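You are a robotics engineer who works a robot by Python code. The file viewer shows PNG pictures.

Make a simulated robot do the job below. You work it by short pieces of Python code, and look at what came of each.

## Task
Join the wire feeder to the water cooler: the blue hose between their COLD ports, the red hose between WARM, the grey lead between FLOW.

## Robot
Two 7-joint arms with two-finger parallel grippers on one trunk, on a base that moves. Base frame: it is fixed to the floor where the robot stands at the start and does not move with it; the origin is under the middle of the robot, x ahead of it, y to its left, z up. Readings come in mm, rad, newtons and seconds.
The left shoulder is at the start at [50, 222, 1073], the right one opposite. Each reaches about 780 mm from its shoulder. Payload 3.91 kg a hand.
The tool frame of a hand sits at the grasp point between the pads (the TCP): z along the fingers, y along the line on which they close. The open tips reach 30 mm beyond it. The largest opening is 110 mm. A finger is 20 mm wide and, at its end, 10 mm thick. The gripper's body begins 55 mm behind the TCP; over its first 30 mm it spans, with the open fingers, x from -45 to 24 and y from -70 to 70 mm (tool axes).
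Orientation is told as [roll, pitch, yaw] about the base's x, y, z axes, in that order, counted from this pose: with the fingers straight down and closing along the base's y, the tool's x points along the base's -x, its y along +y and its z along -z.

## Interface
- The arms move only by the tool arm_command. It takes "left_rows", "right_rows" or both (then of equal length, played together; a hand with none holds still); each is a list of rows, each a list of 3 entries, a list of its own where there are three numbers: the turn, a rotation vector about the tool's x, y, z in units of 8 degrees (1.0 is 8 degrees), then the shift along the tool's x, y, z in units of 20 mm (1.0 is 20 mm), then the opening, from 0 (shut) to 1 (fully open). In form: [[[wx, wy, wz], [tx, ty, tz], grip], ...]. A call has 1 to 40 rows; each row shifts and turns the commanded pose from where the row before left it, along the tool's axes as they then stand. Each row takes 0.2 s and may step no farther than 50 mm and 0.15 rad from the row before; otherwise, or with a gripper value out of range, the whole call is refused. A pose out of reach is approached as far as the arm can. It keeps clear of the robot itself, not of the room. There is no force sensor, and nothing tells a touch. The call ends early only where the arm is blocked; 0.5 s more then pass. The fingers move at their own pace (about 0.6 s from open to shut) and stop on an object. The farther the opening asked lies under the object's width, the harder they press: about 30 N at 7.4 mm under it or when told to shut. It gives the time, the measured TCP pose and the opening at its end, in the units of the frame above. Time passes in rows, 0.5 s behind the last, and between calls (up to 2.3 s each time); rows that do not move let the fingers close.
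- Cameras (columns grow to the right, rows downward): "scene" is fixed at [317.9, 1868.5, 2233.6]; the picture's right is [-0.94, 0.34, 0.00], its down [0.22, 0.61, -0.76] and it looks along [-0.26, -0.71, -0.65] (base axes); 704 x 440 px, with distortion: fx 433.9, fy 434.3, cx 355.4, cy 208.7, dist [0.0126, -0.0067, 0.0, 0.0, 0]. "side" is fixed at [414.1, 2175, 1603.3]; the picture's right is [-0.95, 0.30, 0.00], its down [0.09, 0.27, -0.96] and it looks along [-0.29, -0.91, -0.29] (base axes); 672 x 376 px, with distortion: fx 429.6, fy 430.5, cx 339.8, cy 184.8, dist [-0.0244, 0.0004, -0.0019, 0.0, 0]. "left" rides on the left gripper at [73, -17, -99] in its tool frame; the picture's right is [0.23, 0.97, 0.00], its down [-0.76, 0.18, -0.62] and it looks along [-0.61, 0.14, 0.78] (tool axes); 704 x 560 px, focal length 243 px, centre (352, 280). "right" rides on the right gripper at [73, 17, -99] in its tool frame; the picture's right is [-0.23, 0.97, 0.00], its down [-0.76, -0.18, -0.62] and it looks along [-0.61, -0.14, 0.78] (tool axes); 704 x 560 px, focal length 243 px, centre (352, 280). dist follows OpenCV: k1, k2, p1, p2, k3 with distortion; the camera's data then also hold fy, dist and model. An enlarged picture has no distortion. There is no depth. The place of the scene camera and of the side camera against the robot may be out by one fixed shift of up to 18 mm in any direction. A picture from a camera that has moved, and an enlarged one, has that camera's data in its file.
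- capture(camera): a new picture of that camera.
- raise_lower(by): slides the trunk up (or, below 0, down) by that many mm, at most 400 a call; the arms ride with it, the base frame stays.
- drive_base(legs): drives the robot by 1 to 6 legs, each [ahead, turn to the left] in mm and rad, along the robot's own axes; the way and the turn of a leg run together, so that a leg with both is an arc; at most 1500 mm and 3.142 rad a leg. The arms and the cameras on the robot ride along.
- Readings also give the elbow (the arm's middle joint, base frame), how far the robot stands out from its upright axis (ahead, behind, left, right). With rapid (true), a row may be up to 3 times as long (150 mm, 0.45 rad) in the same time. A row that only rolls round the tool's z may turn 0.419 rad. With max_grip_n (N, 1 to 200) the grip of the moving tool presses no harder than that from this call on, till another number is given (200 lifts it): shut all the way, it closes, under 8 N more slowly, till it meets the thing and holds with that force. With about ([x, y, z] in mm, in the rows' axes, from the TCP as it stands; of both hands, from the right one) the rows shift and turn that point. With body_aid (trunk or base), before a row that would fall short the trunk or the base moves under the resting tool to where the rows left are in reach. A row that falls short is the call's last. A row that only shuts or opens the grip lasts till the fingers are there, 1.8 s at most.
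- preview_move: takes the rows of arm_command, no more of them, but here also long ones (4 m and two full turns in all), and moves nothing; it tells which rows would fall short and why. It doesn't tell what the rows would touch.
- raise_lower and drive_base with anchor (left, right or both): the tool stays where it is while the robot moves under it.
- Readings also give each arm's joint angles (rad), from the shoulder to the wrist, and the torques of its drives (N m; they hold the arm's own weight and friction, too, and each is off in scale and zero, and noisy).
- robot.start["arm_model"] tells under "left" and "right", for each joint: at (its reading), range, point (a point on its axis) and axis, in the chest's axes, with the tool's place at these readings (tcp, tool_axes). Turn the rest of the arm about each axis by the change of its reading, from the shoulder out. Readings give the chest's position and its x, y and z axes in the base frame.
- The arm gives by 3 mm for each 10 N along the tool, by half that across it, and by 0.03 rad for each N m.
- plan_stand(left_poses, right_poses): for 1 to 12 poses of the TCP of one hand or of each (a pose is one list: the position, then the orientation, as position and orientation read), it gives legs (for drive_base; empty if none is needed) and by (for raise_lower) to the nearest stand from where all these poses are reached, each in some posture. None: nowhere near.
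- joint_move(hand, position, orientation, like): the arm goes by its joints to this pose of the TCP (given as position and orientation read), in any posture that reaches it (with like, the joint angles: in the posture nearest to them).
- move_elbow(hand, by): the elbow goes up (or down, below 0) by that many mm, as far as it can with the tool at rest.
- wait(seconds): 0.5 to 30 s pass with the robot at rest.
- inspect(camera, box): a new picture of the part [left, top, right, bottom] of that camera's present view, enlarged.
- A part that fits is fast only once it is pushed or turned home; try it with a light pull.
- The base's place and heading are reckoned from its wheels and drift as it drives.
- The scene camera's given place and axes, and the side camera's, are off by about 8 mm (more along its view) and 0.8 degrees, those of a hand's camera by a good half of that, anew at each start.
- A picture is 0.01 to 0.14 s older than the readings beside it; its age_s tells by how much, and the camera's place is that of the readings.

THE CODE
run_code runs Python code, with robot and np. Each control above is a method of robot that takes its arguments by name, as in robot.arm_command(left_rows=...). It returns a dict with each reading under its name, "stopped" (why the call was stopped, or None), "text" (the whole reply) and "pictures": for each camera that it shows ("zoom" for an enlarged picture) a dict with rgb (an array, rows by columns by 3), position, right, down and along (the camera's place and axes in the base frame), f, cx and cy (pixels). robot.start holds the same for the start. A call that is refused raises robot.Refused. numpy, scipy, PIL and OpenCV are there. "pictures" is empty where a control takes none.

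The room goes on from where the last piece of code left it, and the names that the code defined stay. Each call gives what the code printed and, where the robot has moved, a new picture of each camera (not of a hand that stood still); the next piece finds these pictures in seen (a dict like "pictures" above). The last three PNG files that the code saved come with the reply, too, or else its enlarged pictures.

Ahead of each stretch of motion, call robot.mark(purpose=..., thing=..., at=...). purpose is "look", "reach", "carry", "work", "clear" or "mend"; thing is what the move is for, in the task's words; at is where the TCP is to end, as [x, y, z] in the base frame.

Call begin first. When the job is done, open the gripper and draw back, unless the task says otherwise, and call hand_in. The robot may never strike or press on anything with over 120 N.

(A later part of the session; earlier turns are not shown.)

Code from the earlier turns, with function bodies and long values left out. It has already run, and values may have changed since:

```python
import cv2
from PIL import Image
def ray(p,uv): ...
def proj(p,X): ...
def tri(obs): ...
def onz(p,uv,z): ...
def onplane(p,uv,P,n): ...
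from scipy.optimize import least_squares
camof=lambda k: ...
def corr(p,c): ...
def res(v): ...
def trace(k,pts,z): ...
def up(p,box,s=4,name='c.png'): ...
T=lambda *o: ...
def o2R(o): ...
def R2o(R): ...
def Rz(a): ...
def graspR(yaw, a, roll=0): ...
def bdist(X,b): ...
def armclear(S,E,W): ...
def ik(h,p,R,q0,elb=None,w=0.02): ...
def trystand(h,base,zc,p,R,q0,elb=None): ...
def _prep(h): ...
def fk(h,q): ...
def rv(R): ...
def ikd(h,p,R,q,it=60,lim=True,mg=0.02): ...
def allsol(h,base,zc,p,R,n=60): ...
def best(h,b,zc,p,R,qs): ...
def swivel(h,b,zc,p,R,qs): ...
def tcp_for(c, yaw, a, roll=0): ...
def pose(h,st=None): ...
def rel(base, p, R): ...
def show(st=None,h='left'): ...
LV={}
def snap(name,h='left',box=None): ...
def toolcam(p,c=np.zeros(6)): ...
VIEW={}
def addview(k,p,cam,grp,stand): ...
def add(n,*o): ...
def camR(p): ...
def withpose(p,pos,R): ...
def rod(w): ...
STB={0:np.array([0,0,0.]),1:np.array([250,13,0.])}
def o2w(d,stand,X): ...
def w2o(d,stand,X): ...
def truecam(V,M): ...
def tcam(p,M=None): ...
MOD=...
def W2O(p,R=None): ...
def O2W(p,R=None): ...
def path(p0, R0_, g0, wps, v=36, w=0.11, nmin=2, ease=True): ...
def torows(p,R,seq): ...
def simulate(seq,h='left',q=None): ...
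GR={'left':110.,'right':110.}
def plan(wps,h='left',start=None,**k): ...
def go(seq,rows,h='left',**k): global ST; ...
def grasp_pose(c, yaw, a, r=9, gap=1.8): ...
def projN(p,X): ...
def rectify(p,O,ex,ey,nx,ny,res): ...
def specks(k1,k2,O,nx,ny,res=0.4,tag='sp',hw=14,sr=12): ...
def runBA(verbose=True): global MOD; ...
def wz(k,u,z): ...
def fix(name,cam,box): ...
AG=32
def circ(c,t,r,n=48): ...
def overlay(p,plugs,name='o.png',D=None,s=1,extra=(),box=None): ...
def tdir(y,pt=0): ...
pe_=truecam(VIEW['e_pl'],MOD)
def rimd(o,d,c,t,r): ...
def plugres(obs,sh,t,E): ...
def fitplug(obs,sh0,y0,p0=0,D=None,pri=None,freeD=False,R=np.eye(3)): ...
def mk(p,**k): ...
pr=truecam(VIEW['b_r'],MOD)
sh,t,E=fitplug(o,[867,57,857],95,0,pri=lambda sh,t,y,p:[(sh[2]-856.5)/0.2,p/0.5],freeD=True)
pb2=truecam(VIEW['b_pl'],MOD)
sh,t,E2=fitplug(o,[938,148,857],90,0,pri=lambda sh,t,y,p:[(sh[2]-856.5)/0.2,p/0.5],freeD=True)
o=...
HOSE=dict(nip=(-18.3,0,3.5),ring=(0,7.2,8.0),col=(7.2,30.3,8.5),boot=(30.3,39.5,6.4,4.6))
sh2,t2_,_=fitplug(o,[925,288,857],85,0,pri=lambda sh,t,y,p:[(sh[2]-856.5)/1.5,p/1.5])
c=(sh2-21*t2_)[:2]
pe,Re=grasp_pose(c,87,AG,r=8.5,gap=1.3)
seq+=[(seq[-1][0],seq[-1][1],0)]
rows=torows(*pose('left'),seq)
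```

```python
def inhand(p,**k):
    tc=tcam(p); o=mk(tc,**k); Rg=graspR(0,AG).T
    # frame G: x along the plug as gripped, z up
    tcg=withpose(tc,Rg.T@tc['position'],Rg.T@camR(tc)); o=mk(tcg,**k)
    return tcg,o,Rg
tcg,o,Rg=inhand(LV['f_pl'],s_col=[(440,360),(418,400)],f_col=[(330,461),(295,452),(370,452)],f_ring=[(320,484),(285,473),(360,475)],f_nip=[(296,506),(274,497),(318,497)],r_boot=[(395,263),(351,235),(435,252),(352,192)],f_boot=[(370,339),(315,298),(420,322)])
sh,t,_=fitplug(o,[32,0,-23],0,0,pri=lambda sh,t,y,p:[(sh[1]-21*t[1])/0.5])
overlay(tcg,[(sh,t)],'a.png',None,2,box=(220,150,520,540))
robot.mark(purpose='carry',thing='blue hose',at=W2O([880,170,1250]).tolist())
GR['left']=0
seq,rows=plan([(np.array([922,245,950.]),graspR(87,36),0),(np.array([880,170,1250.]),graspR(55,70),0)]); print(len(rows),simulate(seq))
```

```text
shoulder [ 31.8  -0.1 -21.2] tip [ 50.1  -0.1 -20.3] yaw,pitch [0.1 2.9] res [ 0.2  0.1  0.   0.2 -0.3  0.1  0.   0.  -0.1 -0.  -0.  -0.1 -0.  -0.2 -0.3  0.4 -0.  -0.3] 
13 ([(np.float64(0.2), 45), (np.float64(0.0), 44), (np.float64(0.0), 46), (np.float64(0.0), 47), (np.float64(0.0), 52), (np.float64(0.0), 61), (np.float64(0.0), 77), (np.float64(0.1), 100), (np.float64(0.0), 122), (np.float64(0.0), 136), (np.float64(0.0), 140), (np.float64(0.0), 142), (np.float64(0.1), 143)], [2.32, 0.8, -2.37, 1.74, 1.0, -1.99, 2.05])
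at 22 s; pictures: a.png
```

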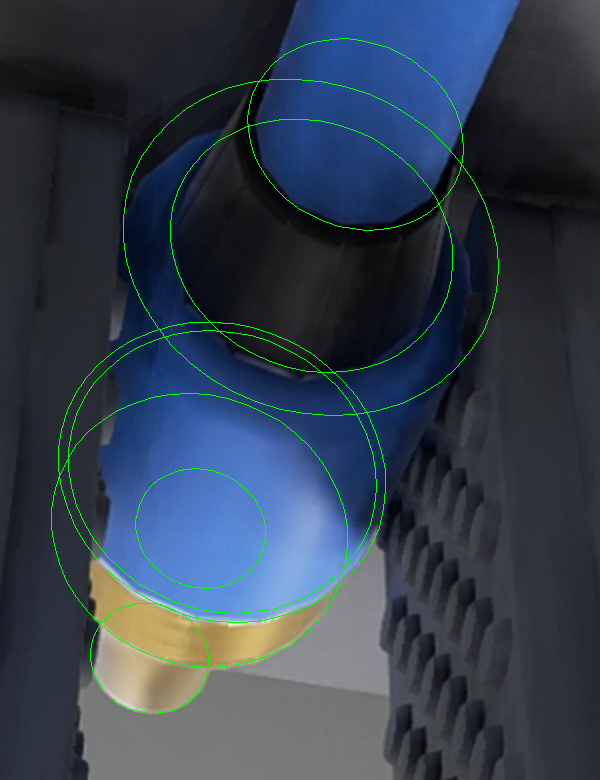

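```python
seq,rows=plan([(np.array([922,245,950.]),graspR(85,35),0),(np.array([885,190,1250.]),graspR(40,68),0)]); print(len(rows),simulate(seq)[1])
go(seq,rows)
s1=fix('sc_g','scene',[30,110,250,290]); s2=fix('sd_g2','side',[30,90,250,260])
```

```text
13 [1.99, 1.14, -1.81, 1.94, 0.6, -1.99, 1.66]
t 24.9 stopped None | pos [879.8, 187.5, 1248.7] ori [0.013, -1.191, 0.684] w 15.4 | q [1.878, 1.154, -1.681, 1.937, 0.545, -2.016, 1.62] elbow [649.0, 344.8, 1283.1] | base [250.8, 13.1, -0.515] chest [250.6, 11.6, 1243.1]
   err [ 1.   0.6 -1.3] [0.006, -0.0, -0.0] world [ 886.   190.6 1248.7]
at 25 s; pictures: scene, left, side, 065_zoom.png, 066_zoom.png
```

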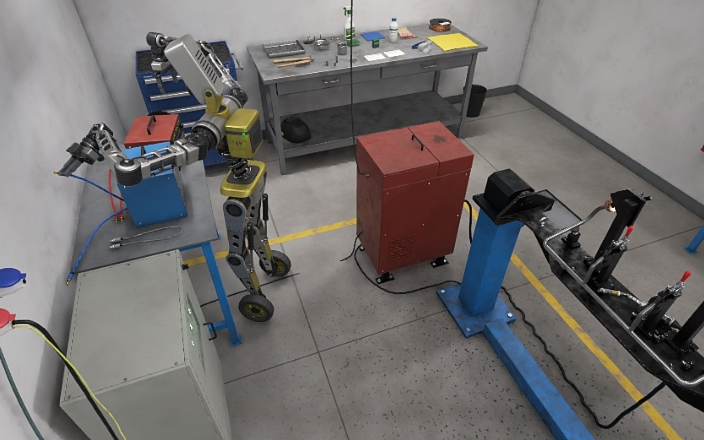

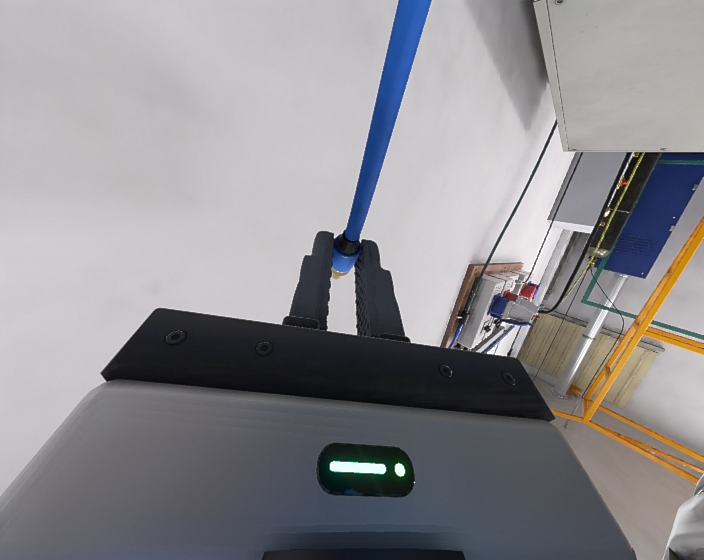

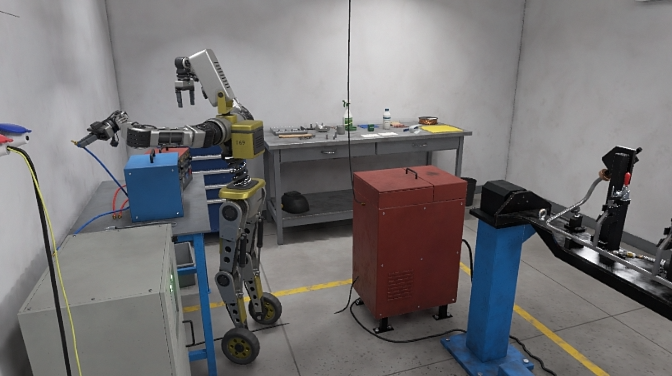

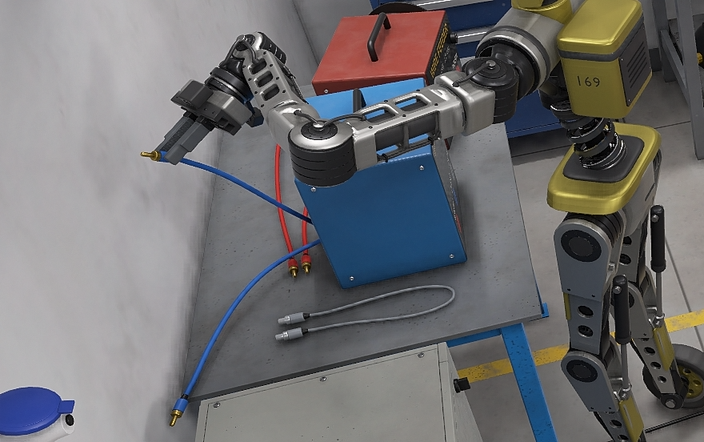

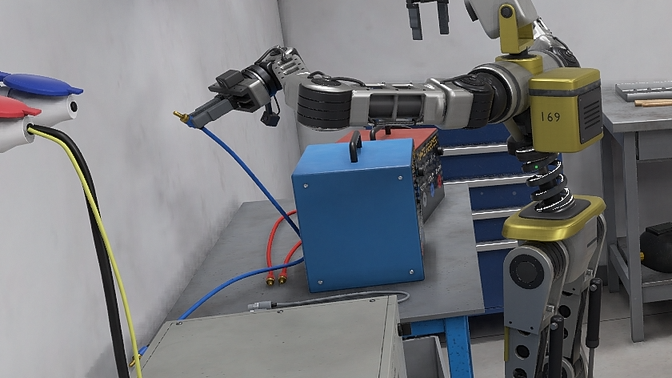

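```python
pw=np.array([810,300,1600.])
robot.mark(purpose='carry',thing='blue hose',at=W2O(pw).tolist())
seq,rows=plan([(np.array([880,250,1430.]),graspR(28,90),0),(pw,graspR(15,108),0)]); print(len(rows),simulate(seq))
print(robot.preview_move(left_rows=rows)['text'])
```

```text
13 ([(np.float64(0.0), 138), (np.float64(0.0), 139), (np.float64(0.0), 140), (np.float64(0.0), 142), (np.float64(0.0), 142), (np.float64(0.0), 143), (np.float64(0.0), 143), (np.float64(0.0), 143), (np.float64(0.0), 144), (np.float64(0.0), 144), (np.float64(0.0), 144), (np.float64(0.0), 144), (np.float64(0.3), 144)], [2.56, 1.38, -1.48, 1.87, 0.47, -1.36, 0.68])
every row is in reach
at 26 s; pictures: scene, side
```

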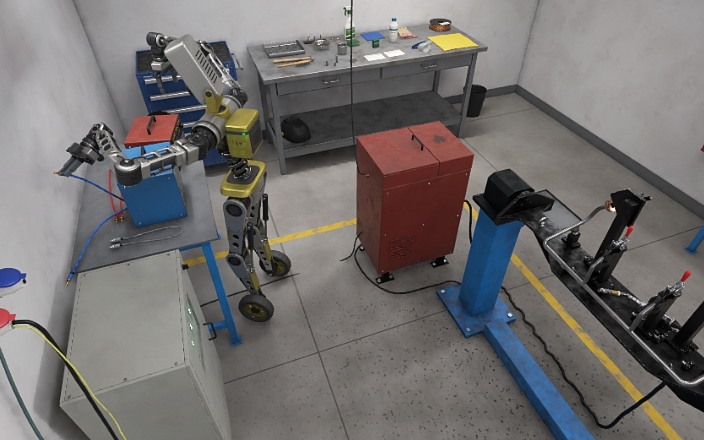

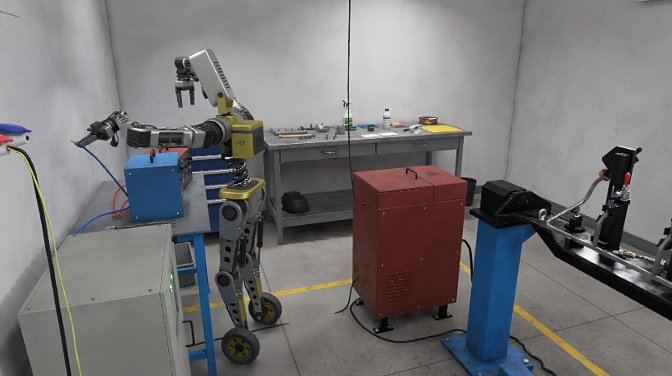

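```python
go(seq,rows)
s1=fix('sc_h2','scene',[10,60,270,290]); s2=fix('sd_h2','side',[10,10,290,260])
```

```text
t 28.9 stopped None | pos [805.6, 297.8, 1598.9] ori [-3.13, -1.265, -2.894] w 15.4 | q [2.519, 1.375, -1.419, 1.854, 0.473, -1.37, 0.667] elbow [585.1, 407.2, 1306.8] | base [250.8, 13.1, -0.515] chest [250.8, 11.5, 1240.3]
   err [ 1.6  0.8 -1.1] [-0.006, 0.007, -0.001] world [ 811.6  300.8 1598.9]
at 29 s; pictures: scene, left, side, 071_zoom.png, 072_zoom.png
```

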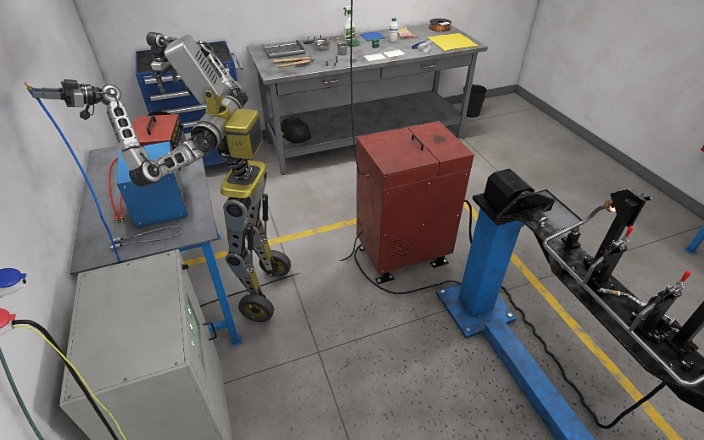

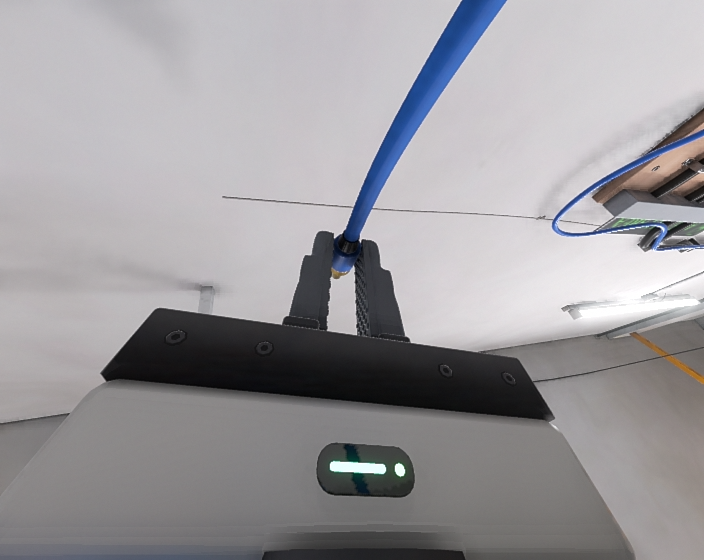

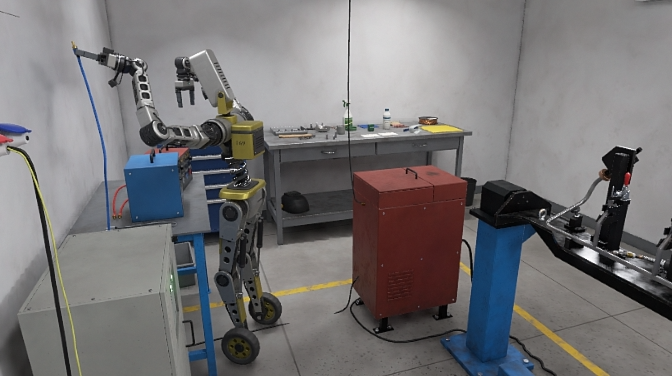

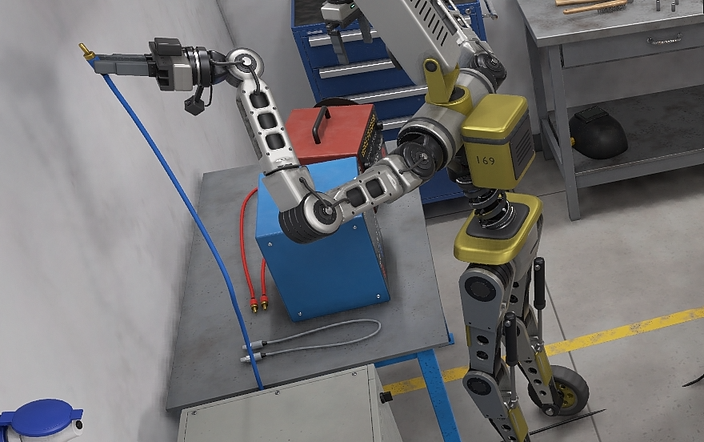

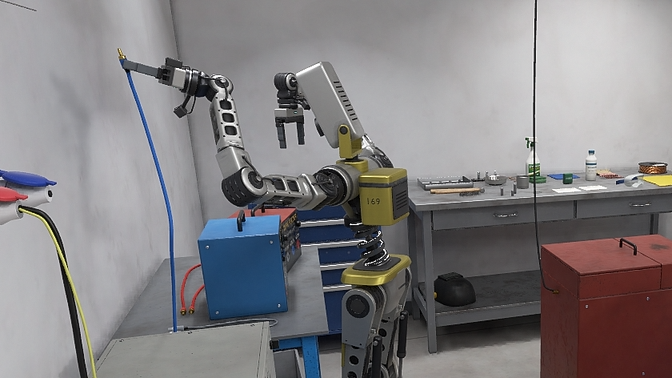

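```python
pw=np.array([690,265,1810.])
robot.mark(purpose='carry',thing='blue hose',at=W2O(pw).tolist())
seq,rows=plan([(np.array([770,300,1720.]),graspR(10,113),0),(pw,graspR(0,118),0)],v=28); print(len(rows),simulate(seq))
go(seq,rows)
s1=fix('sc_h3','scene',[0,0,330,290]); s2=fix('sd_h3','side',[10,0,290,260])
```

```text
12 ([(np.float64(0.1), 142), (np.float64(0.0), 142), (np.float64(0.0), 142), (np.float64(0.0), 142), (np.float64(0.0), 142), (np.float64(0.0), 142), (np.float64(0.0), 142), (np.float64(0.0), 142), (np.float64(0.0), 142), (np.float64(0.0), 142), (np.float64(0.0), 142), (np.float64(0.1), 142)], [2.83, 0.84, -1.25, 1.24, 0.71, -1.29, 0.31])
t 32.3 stopped None | pos [683.6, 261.0, 1810.2] ori [-3.14, -1.08, 3.138] w 15.4 | q [2.721, 0.82, -1.045, 1.258, 0.614, -1.356, 0.251] elbow [574.7, 318.3, 1445.3] | base [250.8, 13.1, -0.515] chest [250.4, 11.2, 1242.4]
   err [-0.4 -1.3  0.2] [-0.001, -0.002, -0.0] world [ 689.6  263.7 1810.2]
at 33 s; pictures: scene, left, side, 075_zoom.png, 076_zoom.png
```

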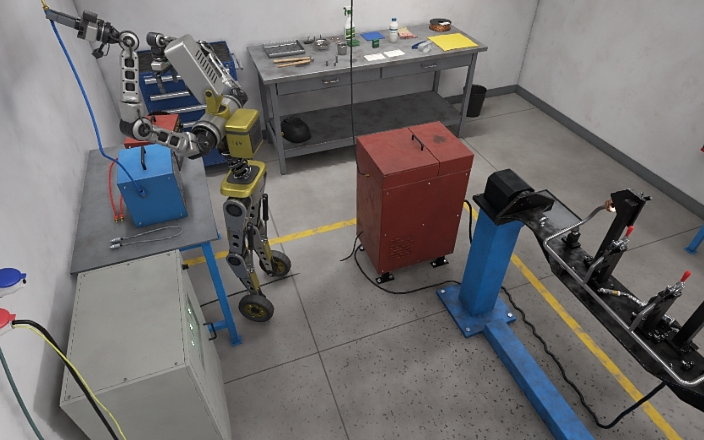

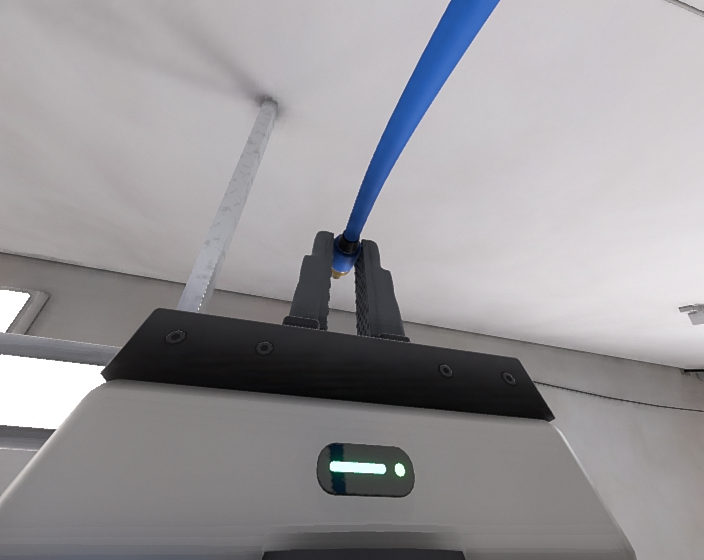

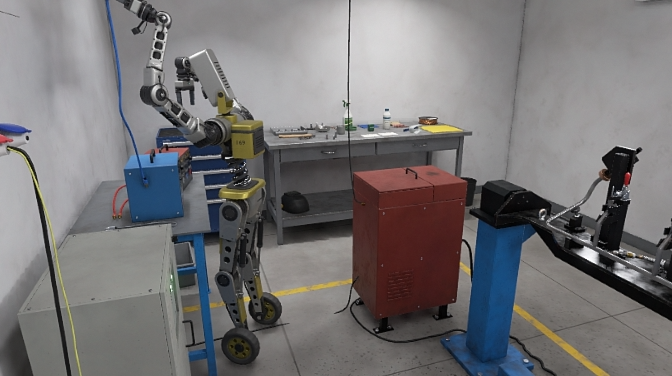

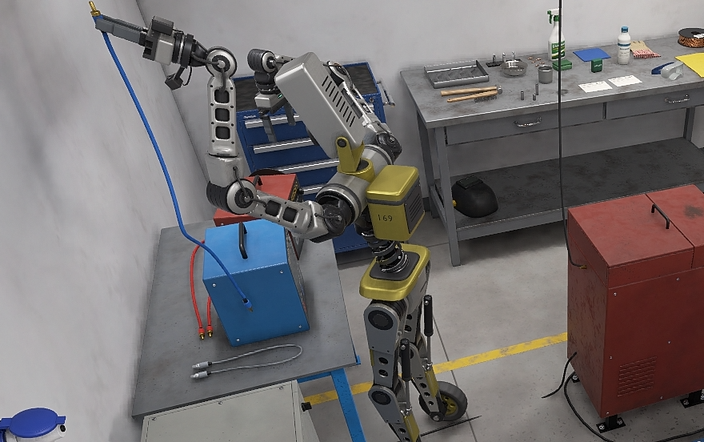

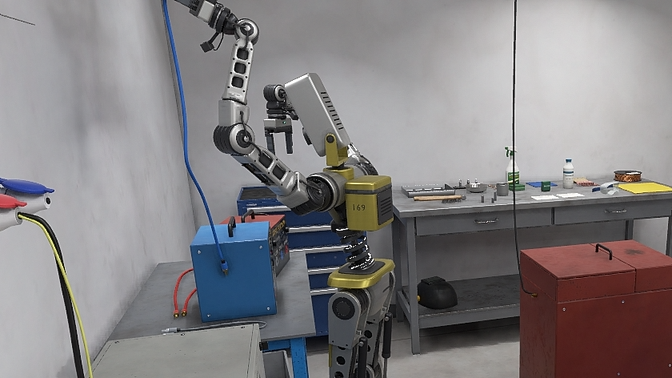

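```python
robot.mark(purpose='carry',thing='blue hose',at=[290,450,1810])
ST=robot.drive_base(legs=[[-235,0.47]]); print(ST['text'])
b=ST['robot x, y, heading']; STB[2]=np.array([b[0],b[1],0.]); MOD['st'][2]=MOD['st'][1].copy(); CUR=2
s1=fix('sc_h4','scene',[100,0,430,290]); s2=fix('sd_h4','side',[100,0,400,260])
```

```text
t: 35.1
left_position: [307.9, 492.5, 1810.1]
left_orientation: [-3.142, -1.085, -2.684]
left_width: 15.4
left_joint angles: [2.719, 0.819, -1.042, 1.257, 0.613, -1.358, 0.248]
left_joint torques: [2.59, -6.16, 0.29, -0.85, -0.35, 0.94, 0.02]
left_elbow: [187.5, 495.0, 1442.5]
right_position: [345.2, -60.2, 1360.5]
right_orientation: [0.001, 0.0, -0.058]
right_width: 110.3
right_joint angles: [2.269, 0.555, -1.37, 1.67, -0.857, 2.012, -1.794]
right_joint torques: [9.0, -0.71, 4.26, -3.02, 0.0, 0.0, 0.0]
right_elbow: [260.5, -301.4, 1414.2]
trunk travel left (down, up): [-485.0, -2.0]
robot x, y, heading: [30.5, 76.1, -0.059]
stands out: [366.0, 293.0, 497.0, 428.0]
chest position: [33.4, 75.6, 1243.1]
chest axes: [[0.9983, -0.0577, -0.0004], [0.0577, 0.9983, 0.0], [0.0004, 0.0, 1.0]]
at 35 s; pictures: scene, right, left, side, 079_zoom.png, 080_zoom.png
```

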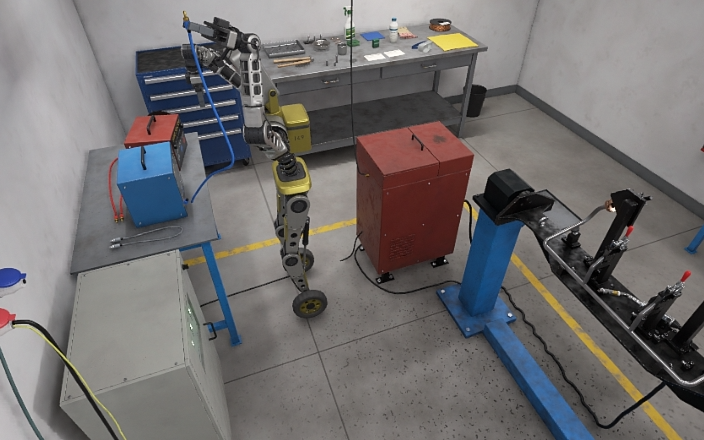

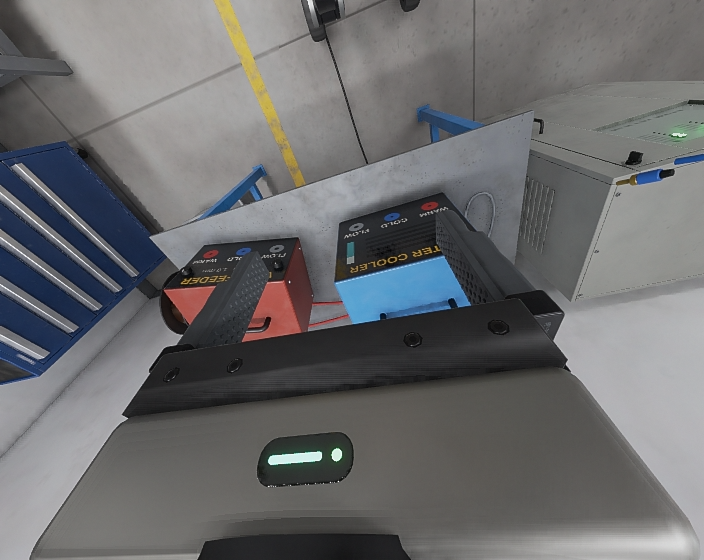

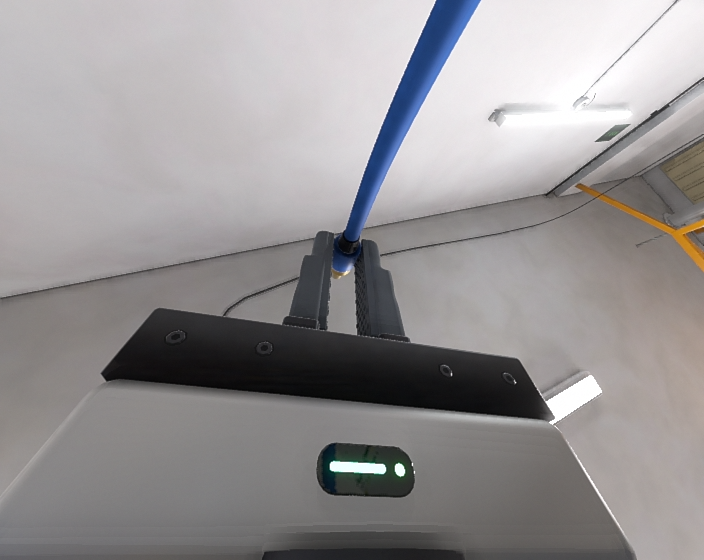

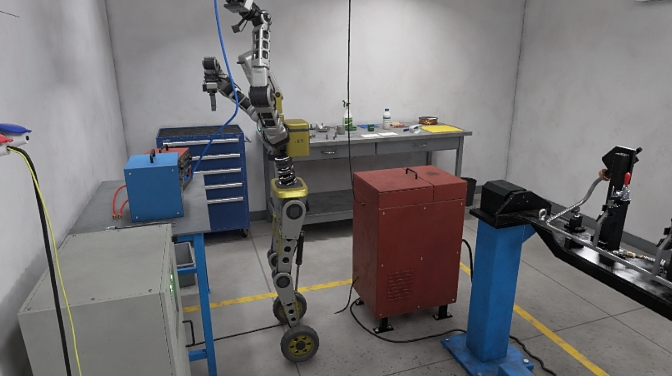

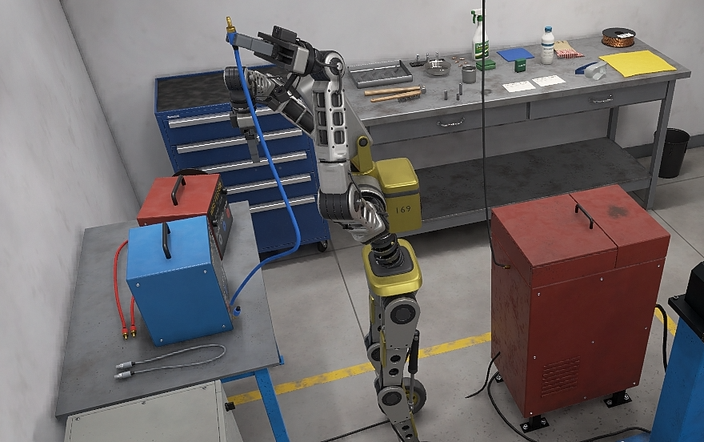

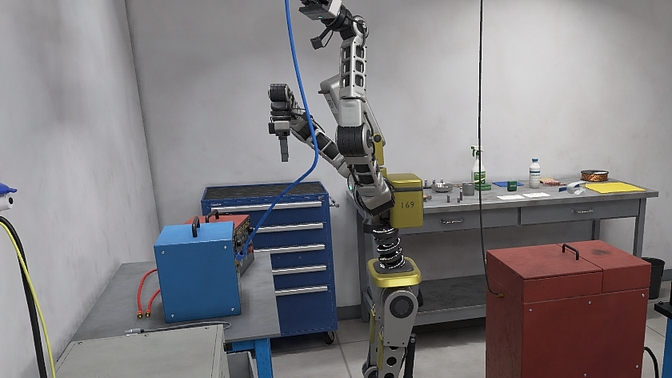

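```python
s1=fix('sc_h5','scene',[150,140,270,215]); s2=fix('sd_h5','side',[150,115,262,190])
RV={}
p=snap('r_h5','right',box=[560,110,704,225]); addview('r_h5',p,'right','r5',2)
```

```text
at 38 s; pictures: 082_zoom.png, 083_zoom.png, 084_zoom.png
```

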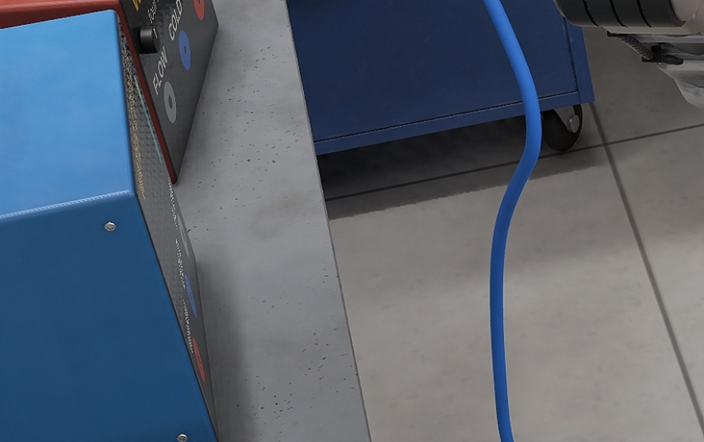

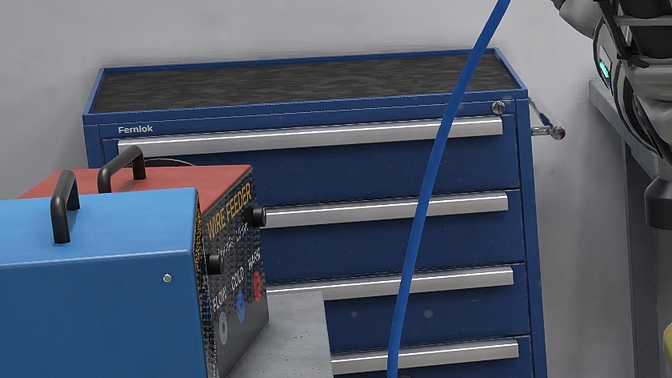

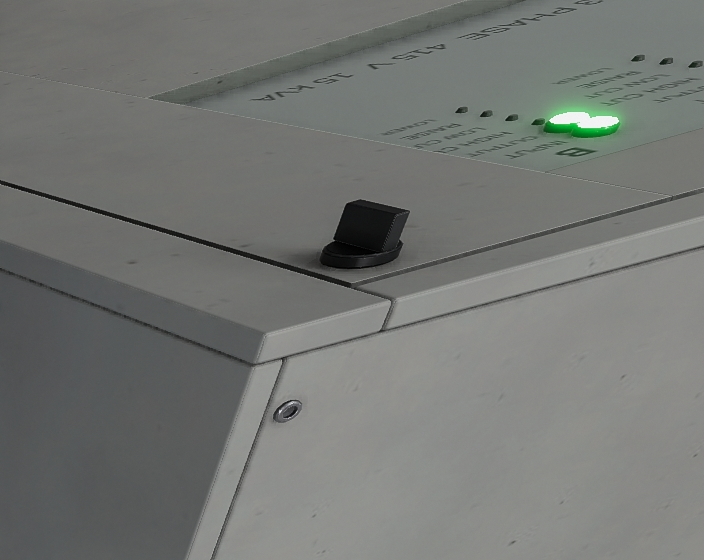

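```python
def brass(p,box=None,minpx=2):
    im=p['rgb'].astype(int); r,g,b=im[...,0],im[...,1],im[...,2]
    m=((b>r+60)&(b>g+35)).astype(np.uint8)
    return m
frames=[]
for i in range(14):
    r=robot.capture(camera='side'); p=r['pictures']['side']; frames.append((r.get('t'),p['age_s'],p['rgb']))
print([(f[0],f[1]) for f in frames], r['text'])
W=np.hstack([f[2][90:230,170:300] for f in frames[:7]]); W2=np.hstack([f[2][90:230,170:300] for f in frames[7:]])
Image.fromarray(np.vstack([W,W2])).save('a.png')
```

```text
[(None, 0.034), (None, 0.021), (None, 0.022), (None, 0.042), (None, 0.029), (None, 0.04), (None, 0.027), (None, 0.047), (None, 0.025), (None, 0.045), (None, 0.032), (None, 0.02), (None, 0.04), (None, 0.024)] taken
at 42 s; pictures: a.png
```

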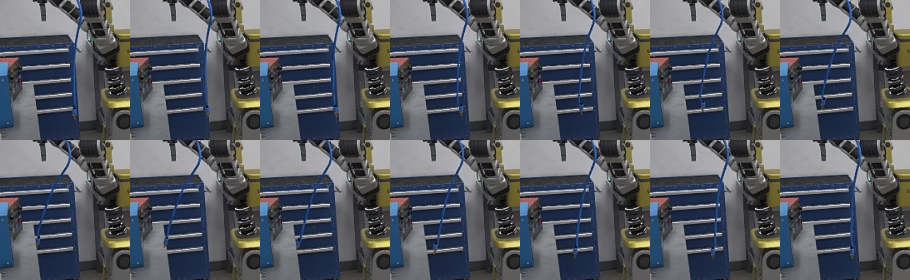

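```python
def qtrace(seq,h,q=None,every=3):
    b=ST['robot x, y, heading']; B=Rz(b[2]); c=np.array(ST['chest position']); q=np.array(ST[h+'_joint angles']) if q is None else q
    for i,(p,R,g) in enumerate(seq):
        q,e,pts=ikd(h,B.T@(p-c),B.T@R,q); Wp=np.array([O2W(x) for x in pts@B.T+c])
        if i%every==0 or i==len(seq)-1 or e>1: print(i,round(e,1),np.round(q,2).tolist(),'elbow',Wp[3],'wrist',Wp[5],round(min(armclear(Wp[1],Wp[3],Wp[5]))))
    return q
for phi in (75,90,110):
    Rr=graspR(phi-180,-58); print('phi',phi)
    seq,rows=plan([(np.array([330,10,1080.]),Rr,70),(np.array([330,180,1040.]),Rr,50)],h='right'); q=qtrace(seq,'right',every=6)
    seq2=path(seq[-1][0],seq[-1][1],0,[W2O(np.array([440,-386,935.]),graspR(-11,32))+(0,)]); qtrace(seq2,'right',q,every=6)
```

```text
phi 75
0 0.2 [2.26, 0.57, -1.38, 1.7, -0.84, 1.99, -1.76] elbow [ 267.5 -303.3 1411.5] wrist [ 353.5  -61.2 1543.1] 383
6 0.0 [2.06, 0.86, -1.49, 2.05, -0.82, 1.52, -1.31] elbow [ 249.2 -369.6 1342.5] wrist [ 364.7 -116.7 1420.6] 324
12 0.0 [1.84, 1.1, -1.65, 2.32, -1.0, 0.97, -0.92] elbow [ 210.  -411.4 1282. ] wrist [ 341.5 -154.6 1294.8] 240
18 3.1 [1.47, 1.14, -1.75, 2.49, -1.79, 0.43, -0.03] elbow [ 202.1 -417.4 1225.5] wrist [ 293.4 -146.9 1182.6] 223
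19 1.3 [1.33, 1.09, -1.66, 2.49, -1.99, 0.47, 0.13] elbow [ 213.7 -409.5 1204.6] wrist [ 289.8 -132.8 1172.3] 223
24 0.0 [1.09, 0.41, -1.56, 2.24, -2.55, 0.8, 0.62] elbow [ 320.3 -261.2 1113.4] wrist [ 288.3   24.4 1140.8] 190
0 0.0 [1.12, 0.44, -1.58, 2.25, -2.51, 0.78, 0.58] elbow [ 320.7 -270.3 1122.9] wrist [ 292.    16.3 1142.2] 191
6 0.0 [1.63, 0.85, -1.97, 2.29, -1.85, 0.64, -0.4] elbow [ 275.3 -370.  1247.3] wrist [ 338.  -101.9 1160.5] 173
12 0.0 [1.81, 1.17, -2.18, 2.21, -1.79, 0.86, -1.31] elbow [ 192.5 -421.5 1263. ] wrist [ 355.2 -208.4 1156. ] 166
18 0.0 [1.84, 1.43, -2.32, 2.02, -2.12, 0.79, -2.01] elbow [ 118.2 -442.6 1245. ] wrist [ 347.2 -321.4 1117.5] 170
21 0.0 [1.82, 1.48, -2.35, 1.9, -2.24, 0.65, -2.21] elbow [ 102.7 -444.3 1239.4] wrist [ 341.1 -366.7 1096.1] 160
phi 90
0 0.3 [2.26, 0.57, -1.38, 1.7, -0.84, 1.98, -1.76] elbow [ 267.8 -303.5 1411. ] wrist [ 354.   -61.1 1542. ] 382
6 0.0 [2.01, 0.85, -1.51, 2.04, -0.81, 1.51, -1.35] elbow [ 255.  -368.6 1334.2] wrist [ 375.3 -115.3 1403.1] 305
12 0.0 [1.74, 1.06, -1.67, 2.27, -0.93, 0.95, -1.05] elbow [ 223.1 -406.  1268.4] wrist [ 360.7 -152.2 1264.9] 205
18 0.0 [1.61, 0.9, -1.95, 2.33, -1.34, 0.33, -0.52] elbow [ 264.3 -379.4 1243.5] wrist [ 330.  -109.8 1163.4] 182
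22 0.0 [1.49, 0.39, -1.87, 2.13, -2.19, 0.35, 0.43] elbow [ 351.9 -259.6 1213.9] wrist [ 330.    18.9 1140.8] 172
0 0.0 [1.55, 0.41, -1.92, 2.14, -2.15, 0.31, 0.39] elbow [ 351.3 -263.8 1229.3] wrist [ 333.1   11.1 1142.7] 172
5 22.4 [2.13, 0.36, -2.55, 2.21, -2.84, -0.04, 0.88] elbow [ 319.8 -254.3 1379.5] wrist [ 353.5  -73.8 1156.6] 157
6 39.4 [2.11, 0.43, -2.55, 2.29, 0.89, -0.14, -2.98] elbow [ 314.2 -275.4 1370.8] wrist [ 333.9  -85.9 1153.9] 175
7 58.3 [2.1, 0.46, -2.55, 2.32, 0.8, -0.26, -2.98] elbow [ 312.6 -283.  1365.8] wrist [ 324.   -89.7 1151.6] 184
8 78.6 [2.09, 0.47, -2.55, 2.36, 0.73, -0.39, -2.98] elbow [ 313.2 -284.8 1362.6] wrist [ 313.4  -90.  1149.5] 194
9 100.0 [2.08, 0.45, -2.55, 2.39, 0.68, -0.52, -2.98] elbow [ 315.7 -281.4 1361.6] wrist [ 301.9  -87.4 1148.1] 205
10 122.0 [2.08, 0.42, -2.55, 2.43, 0.67, -0.65, -2.98] elbow [ 319.5 -273.1 1363. ] wrist [ 289.2  -82.9 1147.8] 218
11 144.3 [2.08, 0.38, -2.55, 2.47, 0.67, -0.78, -2.98] elbow [ 324.  -260.5 1366.3] wrist [ 275.   -77.4 1148.5] 231
12 166.9 [2.07, 0.34, -2.55, 2.49, 0.68, -0.92, -2.98] elbow [ 328.8 -249.8 1366. ] wrist [ 266.   -73.2 1146.4] 237
13 191.0 [2.05, 0.31, -2.55, 2.49, 0.67, -1.05, -2.98] elbow [ 334.  -242.9 1360.6] wrist [ 261.8  -70.1 1140.9] 238
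14 213.3 [2.03, 0.2, -2.55, 2.49, 0.74, -1.12, -2.98] elbow [ 345.  -209.5 1358.7] wrist [ 250.6  -56.9 1132.4] 239
15 237.4 [2.0, 0.14, -2.55, 2.49, 0.78, -1.23, -2.98] elbow [ 351.2 -194.2 1351. ] wrist [ 242.4  -51.2 1124.9] 237
16 262.1 [1.96, 0.1, -2.55, 2.49, 0.81, -1.34, -2.98] elbow [ 356.9 -181.7 1340.6] wrist [ 233.7  -46.6 1117.1] 234
17 287.3 [1.91, 0.07, -2.55, 2.49, 0.84, -1.46, -2.98] elbow [ 362.  -172.9 1327.6] wrist [ 224.7  -43.4 1109.1] 228
18 313.1 [1.86, 0.05, -2.55, 2.49, 0.87, -1.58, -2.98] elbow [ 366.6 -168.7 1311.7] wrist [ 215.5  -41.6 1101. ] 220
19 332.8 [1.81, 0.05, -2.55, 2.49, 0.89, -1.68, -2.98] elbow [ 369.5 -168.5 1298. ] wrist [ 208.6  -41.1 1094.9] 210
20 342.0 [1.79, 0.06, -2.55, 2.49, 0.9, -1.72, -2.98] elbow [ 370.7 -169.2 1291.2] wrist [ 205.4  -41.1 1092.1] 204
phi 110
0 0.0 [2.25, 0.57, -1.38, 1.7, -0.84, 1.98, -1.76] elbow [ 268.4 -303.5 1410.2] wrist [ 354.9  -60.8 1540.5] 382
6 0.0 [1.95, 0.82, -1.53, 2.02, -0.8, 1.52, -1.42] elbow [ 266.4 -363.2 1323.6] wrist [ 391.6 -109.  1379.4] 277
12 0.0 [1.61, 0.96, -1.68, 2.14, -0.8, 1.02, -1.26] elbow [ 250.5 -389.8 1248.8] wrist [ 393.8 -140.1 1226.3] 155
18 0.0 [1.48, 0.52, -1.81, 2.01, -0.94, 0.54, -1.0] elbow [ 335.  -294.4 1214.8] wrist [ 385.   -18.2 1147. ] 123
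20 0.0 [1.49, 0.36, -1.83, 1.92, -0.97, 0.47, -0.93] elbow [ 356.  -249.  1214.5] wrist [ 385.1   28.7 1140.8] 120
0 0.2 [1.5, 0.38, -1.84, 1.93, -0.98, 0.5, -0.95] elbow [ 353.6 -256.5 1218.7] wrist [ 387.2   20.2 1143.3] 119
6 0.0 [1.72, 0.78, -2.02, 2.08, -1.23, 0.86, -1.3] elbow [ 289.  -355.6 1268.7] wrist [ 398.5 -107.7 1169.1] 119
12 0.0 [1.86, 1.19, -2.24, 2.11, -1.77, 0.97, -1.77] elbow [ 184.7 -424.4 1266.5] wrist [ 373.7 -238.5 1152. ] 161
18 0.0 [1.82, 1.48, -2.36, 1.9, -2.24, 0.64, -2.21] elbow [ 102.9 -444.3 1239.6] wrist [ 341.1 -366.7 1096.1] 160
at 42 s; pictures: none, as the robot has not moved
```

```python
def shaped(p0,R0_,p1,R1,g,boxes=(7,8,3)):
    w=np.ones(1)
    for b_ in boxes: w=np.convolve(w,np.ones(b_))
    u=np.cumsum(w)/w.sum(); d=rv(R0_.T@R1)
    return [(p0+(p1-p0)*x,R0_@rod(d*x),g) for x in u]
def pad(seq,n): return seq+[seq[-1]]*(n-len(seq))
def go2(sl,sr,**k):
    global ST
    n=max(len(sl),len(sr)); sl=pad(sl,n); sr=pad(sr,n)
    ST=robot.arm_command(left_rows=torows(*pose('left'),sl),right_rows=torows(*pose('right'),sr),**k)
    for h,s in (('left',sl),('right',sr)):
        GR[h]=s[-1][2]; p,R=pose(h); show(h=h); print('   err',p-s[-1][0],np.round(rv(R@s[-1][1].T),3).tolist(),'world',O2W(p))
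PL=np.array([320,215,1810.]); RL=graspR(-5,118)
sl=shaped(*pose('left'),*W2O(PL,RL),0,boxes=(7,8,7))
Rr=graspR(-65,-58); Pr=np.array([372,50,1095.])
sr,rows=plan([(Pr,Rr,80)],h='right',w=0.125)
print(len(sl),len(sr)); qtrace(sl,'left',every=5); qtrace(sr,'right',every=5)
n=max(len(sl),len(sr))
print(robot.preview_move(left_rows=torows(*pose('left'),pad(sl,n)),right_rows=torows(*pose('right'),pad(sr,n)))['text'])
```

```text
20 14
0 0.0 [2.72, 0.82, -1.04, 1.25, 0.62, -1.36, 0.24] elbow [ 192.5  497.  1444.8] wrist [ 162.9  420.  1721.4] 433
5 0.3 [2.72, 0.78, -1.02, 1.3, 0.65, -1.41, 0.31] elbow [ 196.7  488.1 1451.5] wrist [ 158.5  392.5 1721.2] 433
10 0.0 [2.69, 0.6, -0.98, 1.36, 0.72, -1.47, 0.53] elbow [ 212.6  445.6 1476.8] wrist [ 151.   304.6 1721. ] 433
15 0.1 [2.67, 0.44, -0.95, 1.34, 0.74, -1.44, 0.68] elbow [ 224.7  402.2 1493.9] wrist [ 152.1  239.2 1720.8] 433
19 0.0 [2.66, 0.42, -0.95, 1.33, 0.74, -1.43, 0.7] elbow [ 226.3  395.1 1496. ] wrist [ 152.9  229.6 1720.8] 433
0 0.2 [2.25, 0.56, -1.38, 1.68, -0.84, 1.99, -1.76] elbow [ 269.8 -300.  1411.9] wrist [ 357.1  -58.  1542.8] 381
5 0.0 [2.01, 0.64, -1.5, 1.82, -0.74, 1.6, -1.43] elbow [ 293.8 -322.3 1349.7] wrist [ 416.4  -70.9 1421.5] 298
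10 0.0 [1.68, 0.72, -1.63, 1.91, -0.72, 1.13, -1.27] elbow [ 301.  -342.7 1268. ] wrist [ 442.3  -90.9 1266. ] 153
13 0.2 [1.52, 0.74, -1.67, 1.92, -0.7, 0.93, -1.26] elbow [ 299.2 -345.8 1229.2] wrist [ 440.   -96.  1195.8] 99
every row is in reach
at 45 s; pictures: scene, side
```

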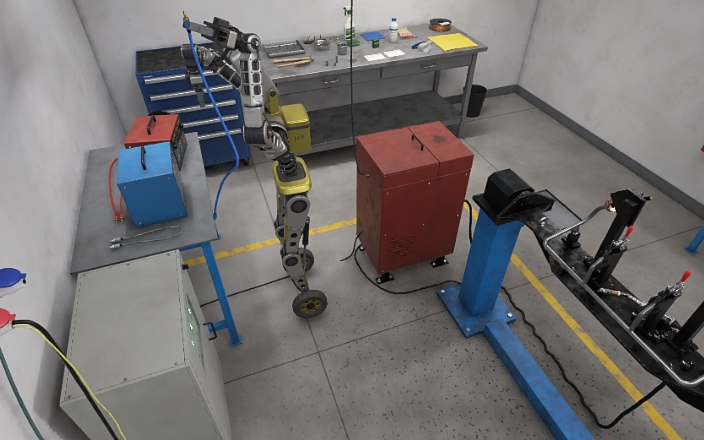

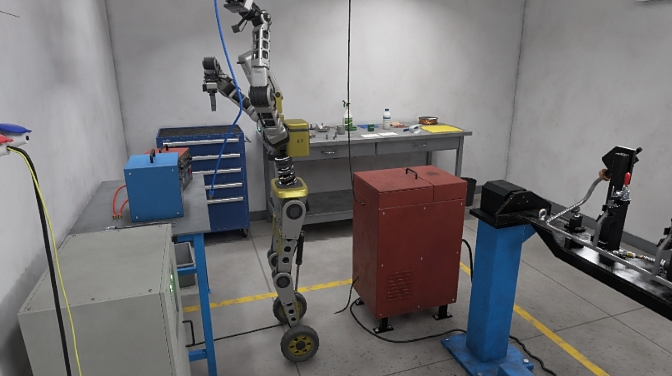

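```python
PL=np.array([295,220,1810.]); RL=graspR(-12,118)
sl=shaped(*pose('left'),*W2O(PL,RL),0,boxes=(7,8,5))
robot.mark(purpose='reach',thing='loose plug of the blue hose',at=W2O(Pr).tolist())
sr,rows=plan([(Pr,Rr,80)],h='right',w=0.1)
go2(sl,sr)
```

```text
t 49.5 stopped None | pos [290.0, 217.4, 1810.5] ori [3.135, -1.079, 2.938] w 15.4 | q [2.646, 0.433, -0.834, 1.349, 0.81, -1.433, 0.66] elbow [222.4, 399.7, 1492.4] | base [30.2, 76.1, -0.059] chest [32.2, 75.0, 1243.0]
   err [ 1.2 -0.2  0.5] [0.002, -0.004, 0.002] world [ 296.2  219.8 1810.5]
t 49.5 stopped None | pos [364.6, 48.2, 1095.7] ori [0.004, 1.009, -1.136] w 80.1 | q [1.606, 0.728, -1.77, 1.913, -0.616, 0.895, -1.33] elbow [293.1, -344.8, 1246.4] | base [30.2, 76.1, -0.059] chest [32.2, 75.0, 1243.0]
   err [-0.8  0.8  0.7] [-0.002, -0.003, -0.003] world [ 371.2   50.8 1095.7]
at 50 s; pictures: scene, right, left, side
```

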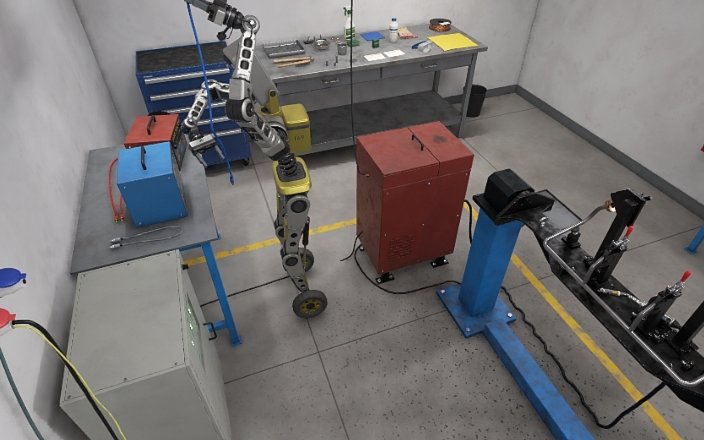

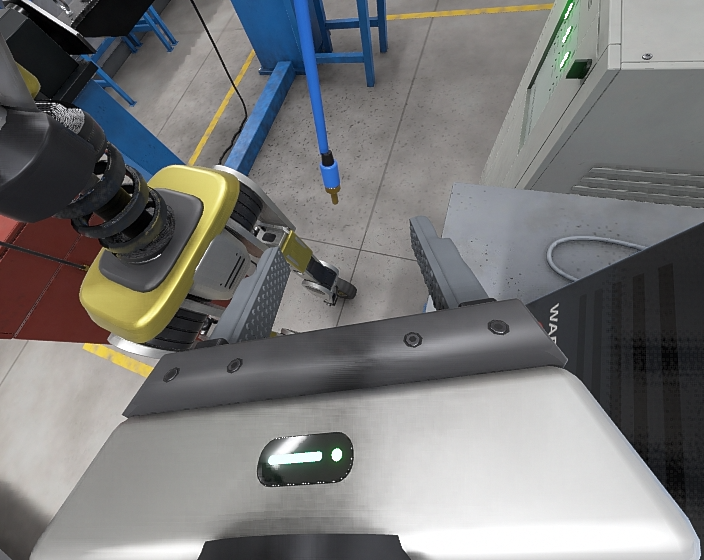

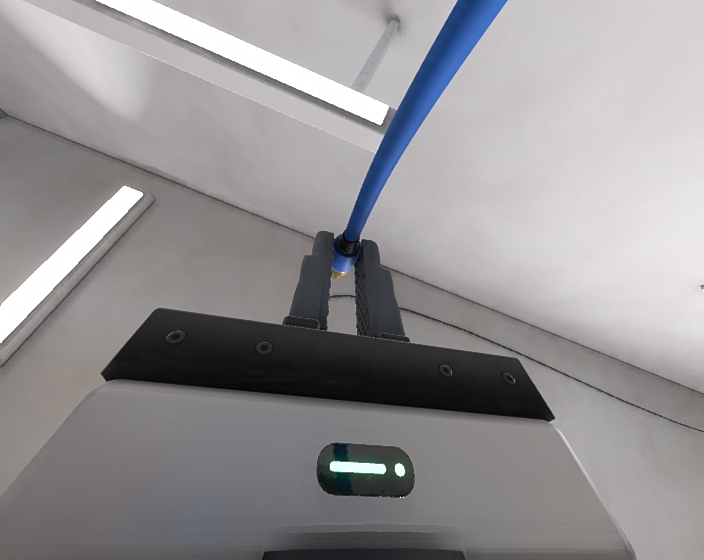

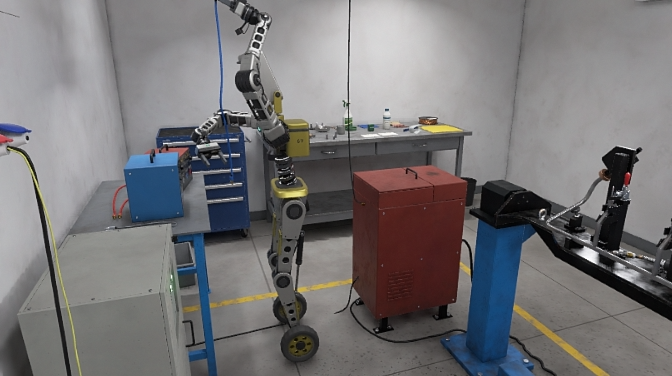

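```python
def brassblob(im,box):
    s=im[box[1]:box[3],box[0]:box[2]].astype(int); r,g,b=s[...,0],s[...,1],s[...,2]
    m=((r>b+30)&(g>b+15)&(r>=g)&(g>0.55*r)).astype(np.uint8)
    n,l,st,c=cv2.connectedComponentsWithStats(m)
    if n<2: return None
    i=1+st[1:,4].argmax(); return np.r_[c[i]+box[:2],st[i,4]]
def track(n=16,box=(300,100,410,300),h='right'):
    o=[]
    for i in range(n):
        p=robot.capture(camera=h)['pictures'][h]; o.append(brassblob(p['rgb'],np.array(box)))
    o=np.array([x for x in o if x is not None]); print(o.T); return o
o=track()
snap('r_fa','right',box=[220,225,330,313]); snap('r_fb','right',box=[380,195,490,283])
for k in ('r_fa','r_fb'): addview(k,LV[k],'right','r6',2)
```

```text
[[304.  304.1 303.9 304.  304.  304.  304.1 304.1 303.9 304.  303.9 304.  304.1 304.  304.  303.9]
 [257.6 257.6 257.7 257.6 257.6 257.6 257.5 257.5 257.6 257.6 257.7 257.6 257.6 257.6 257.5 257.8]
 [204.  212.  197.  201.  199.  212.  207.  211.  197.  200.  197.  200.  208.  204.  207.  196. ]]
at 54 s; pictures: 119_zoom.png, 120_zoom.png
```

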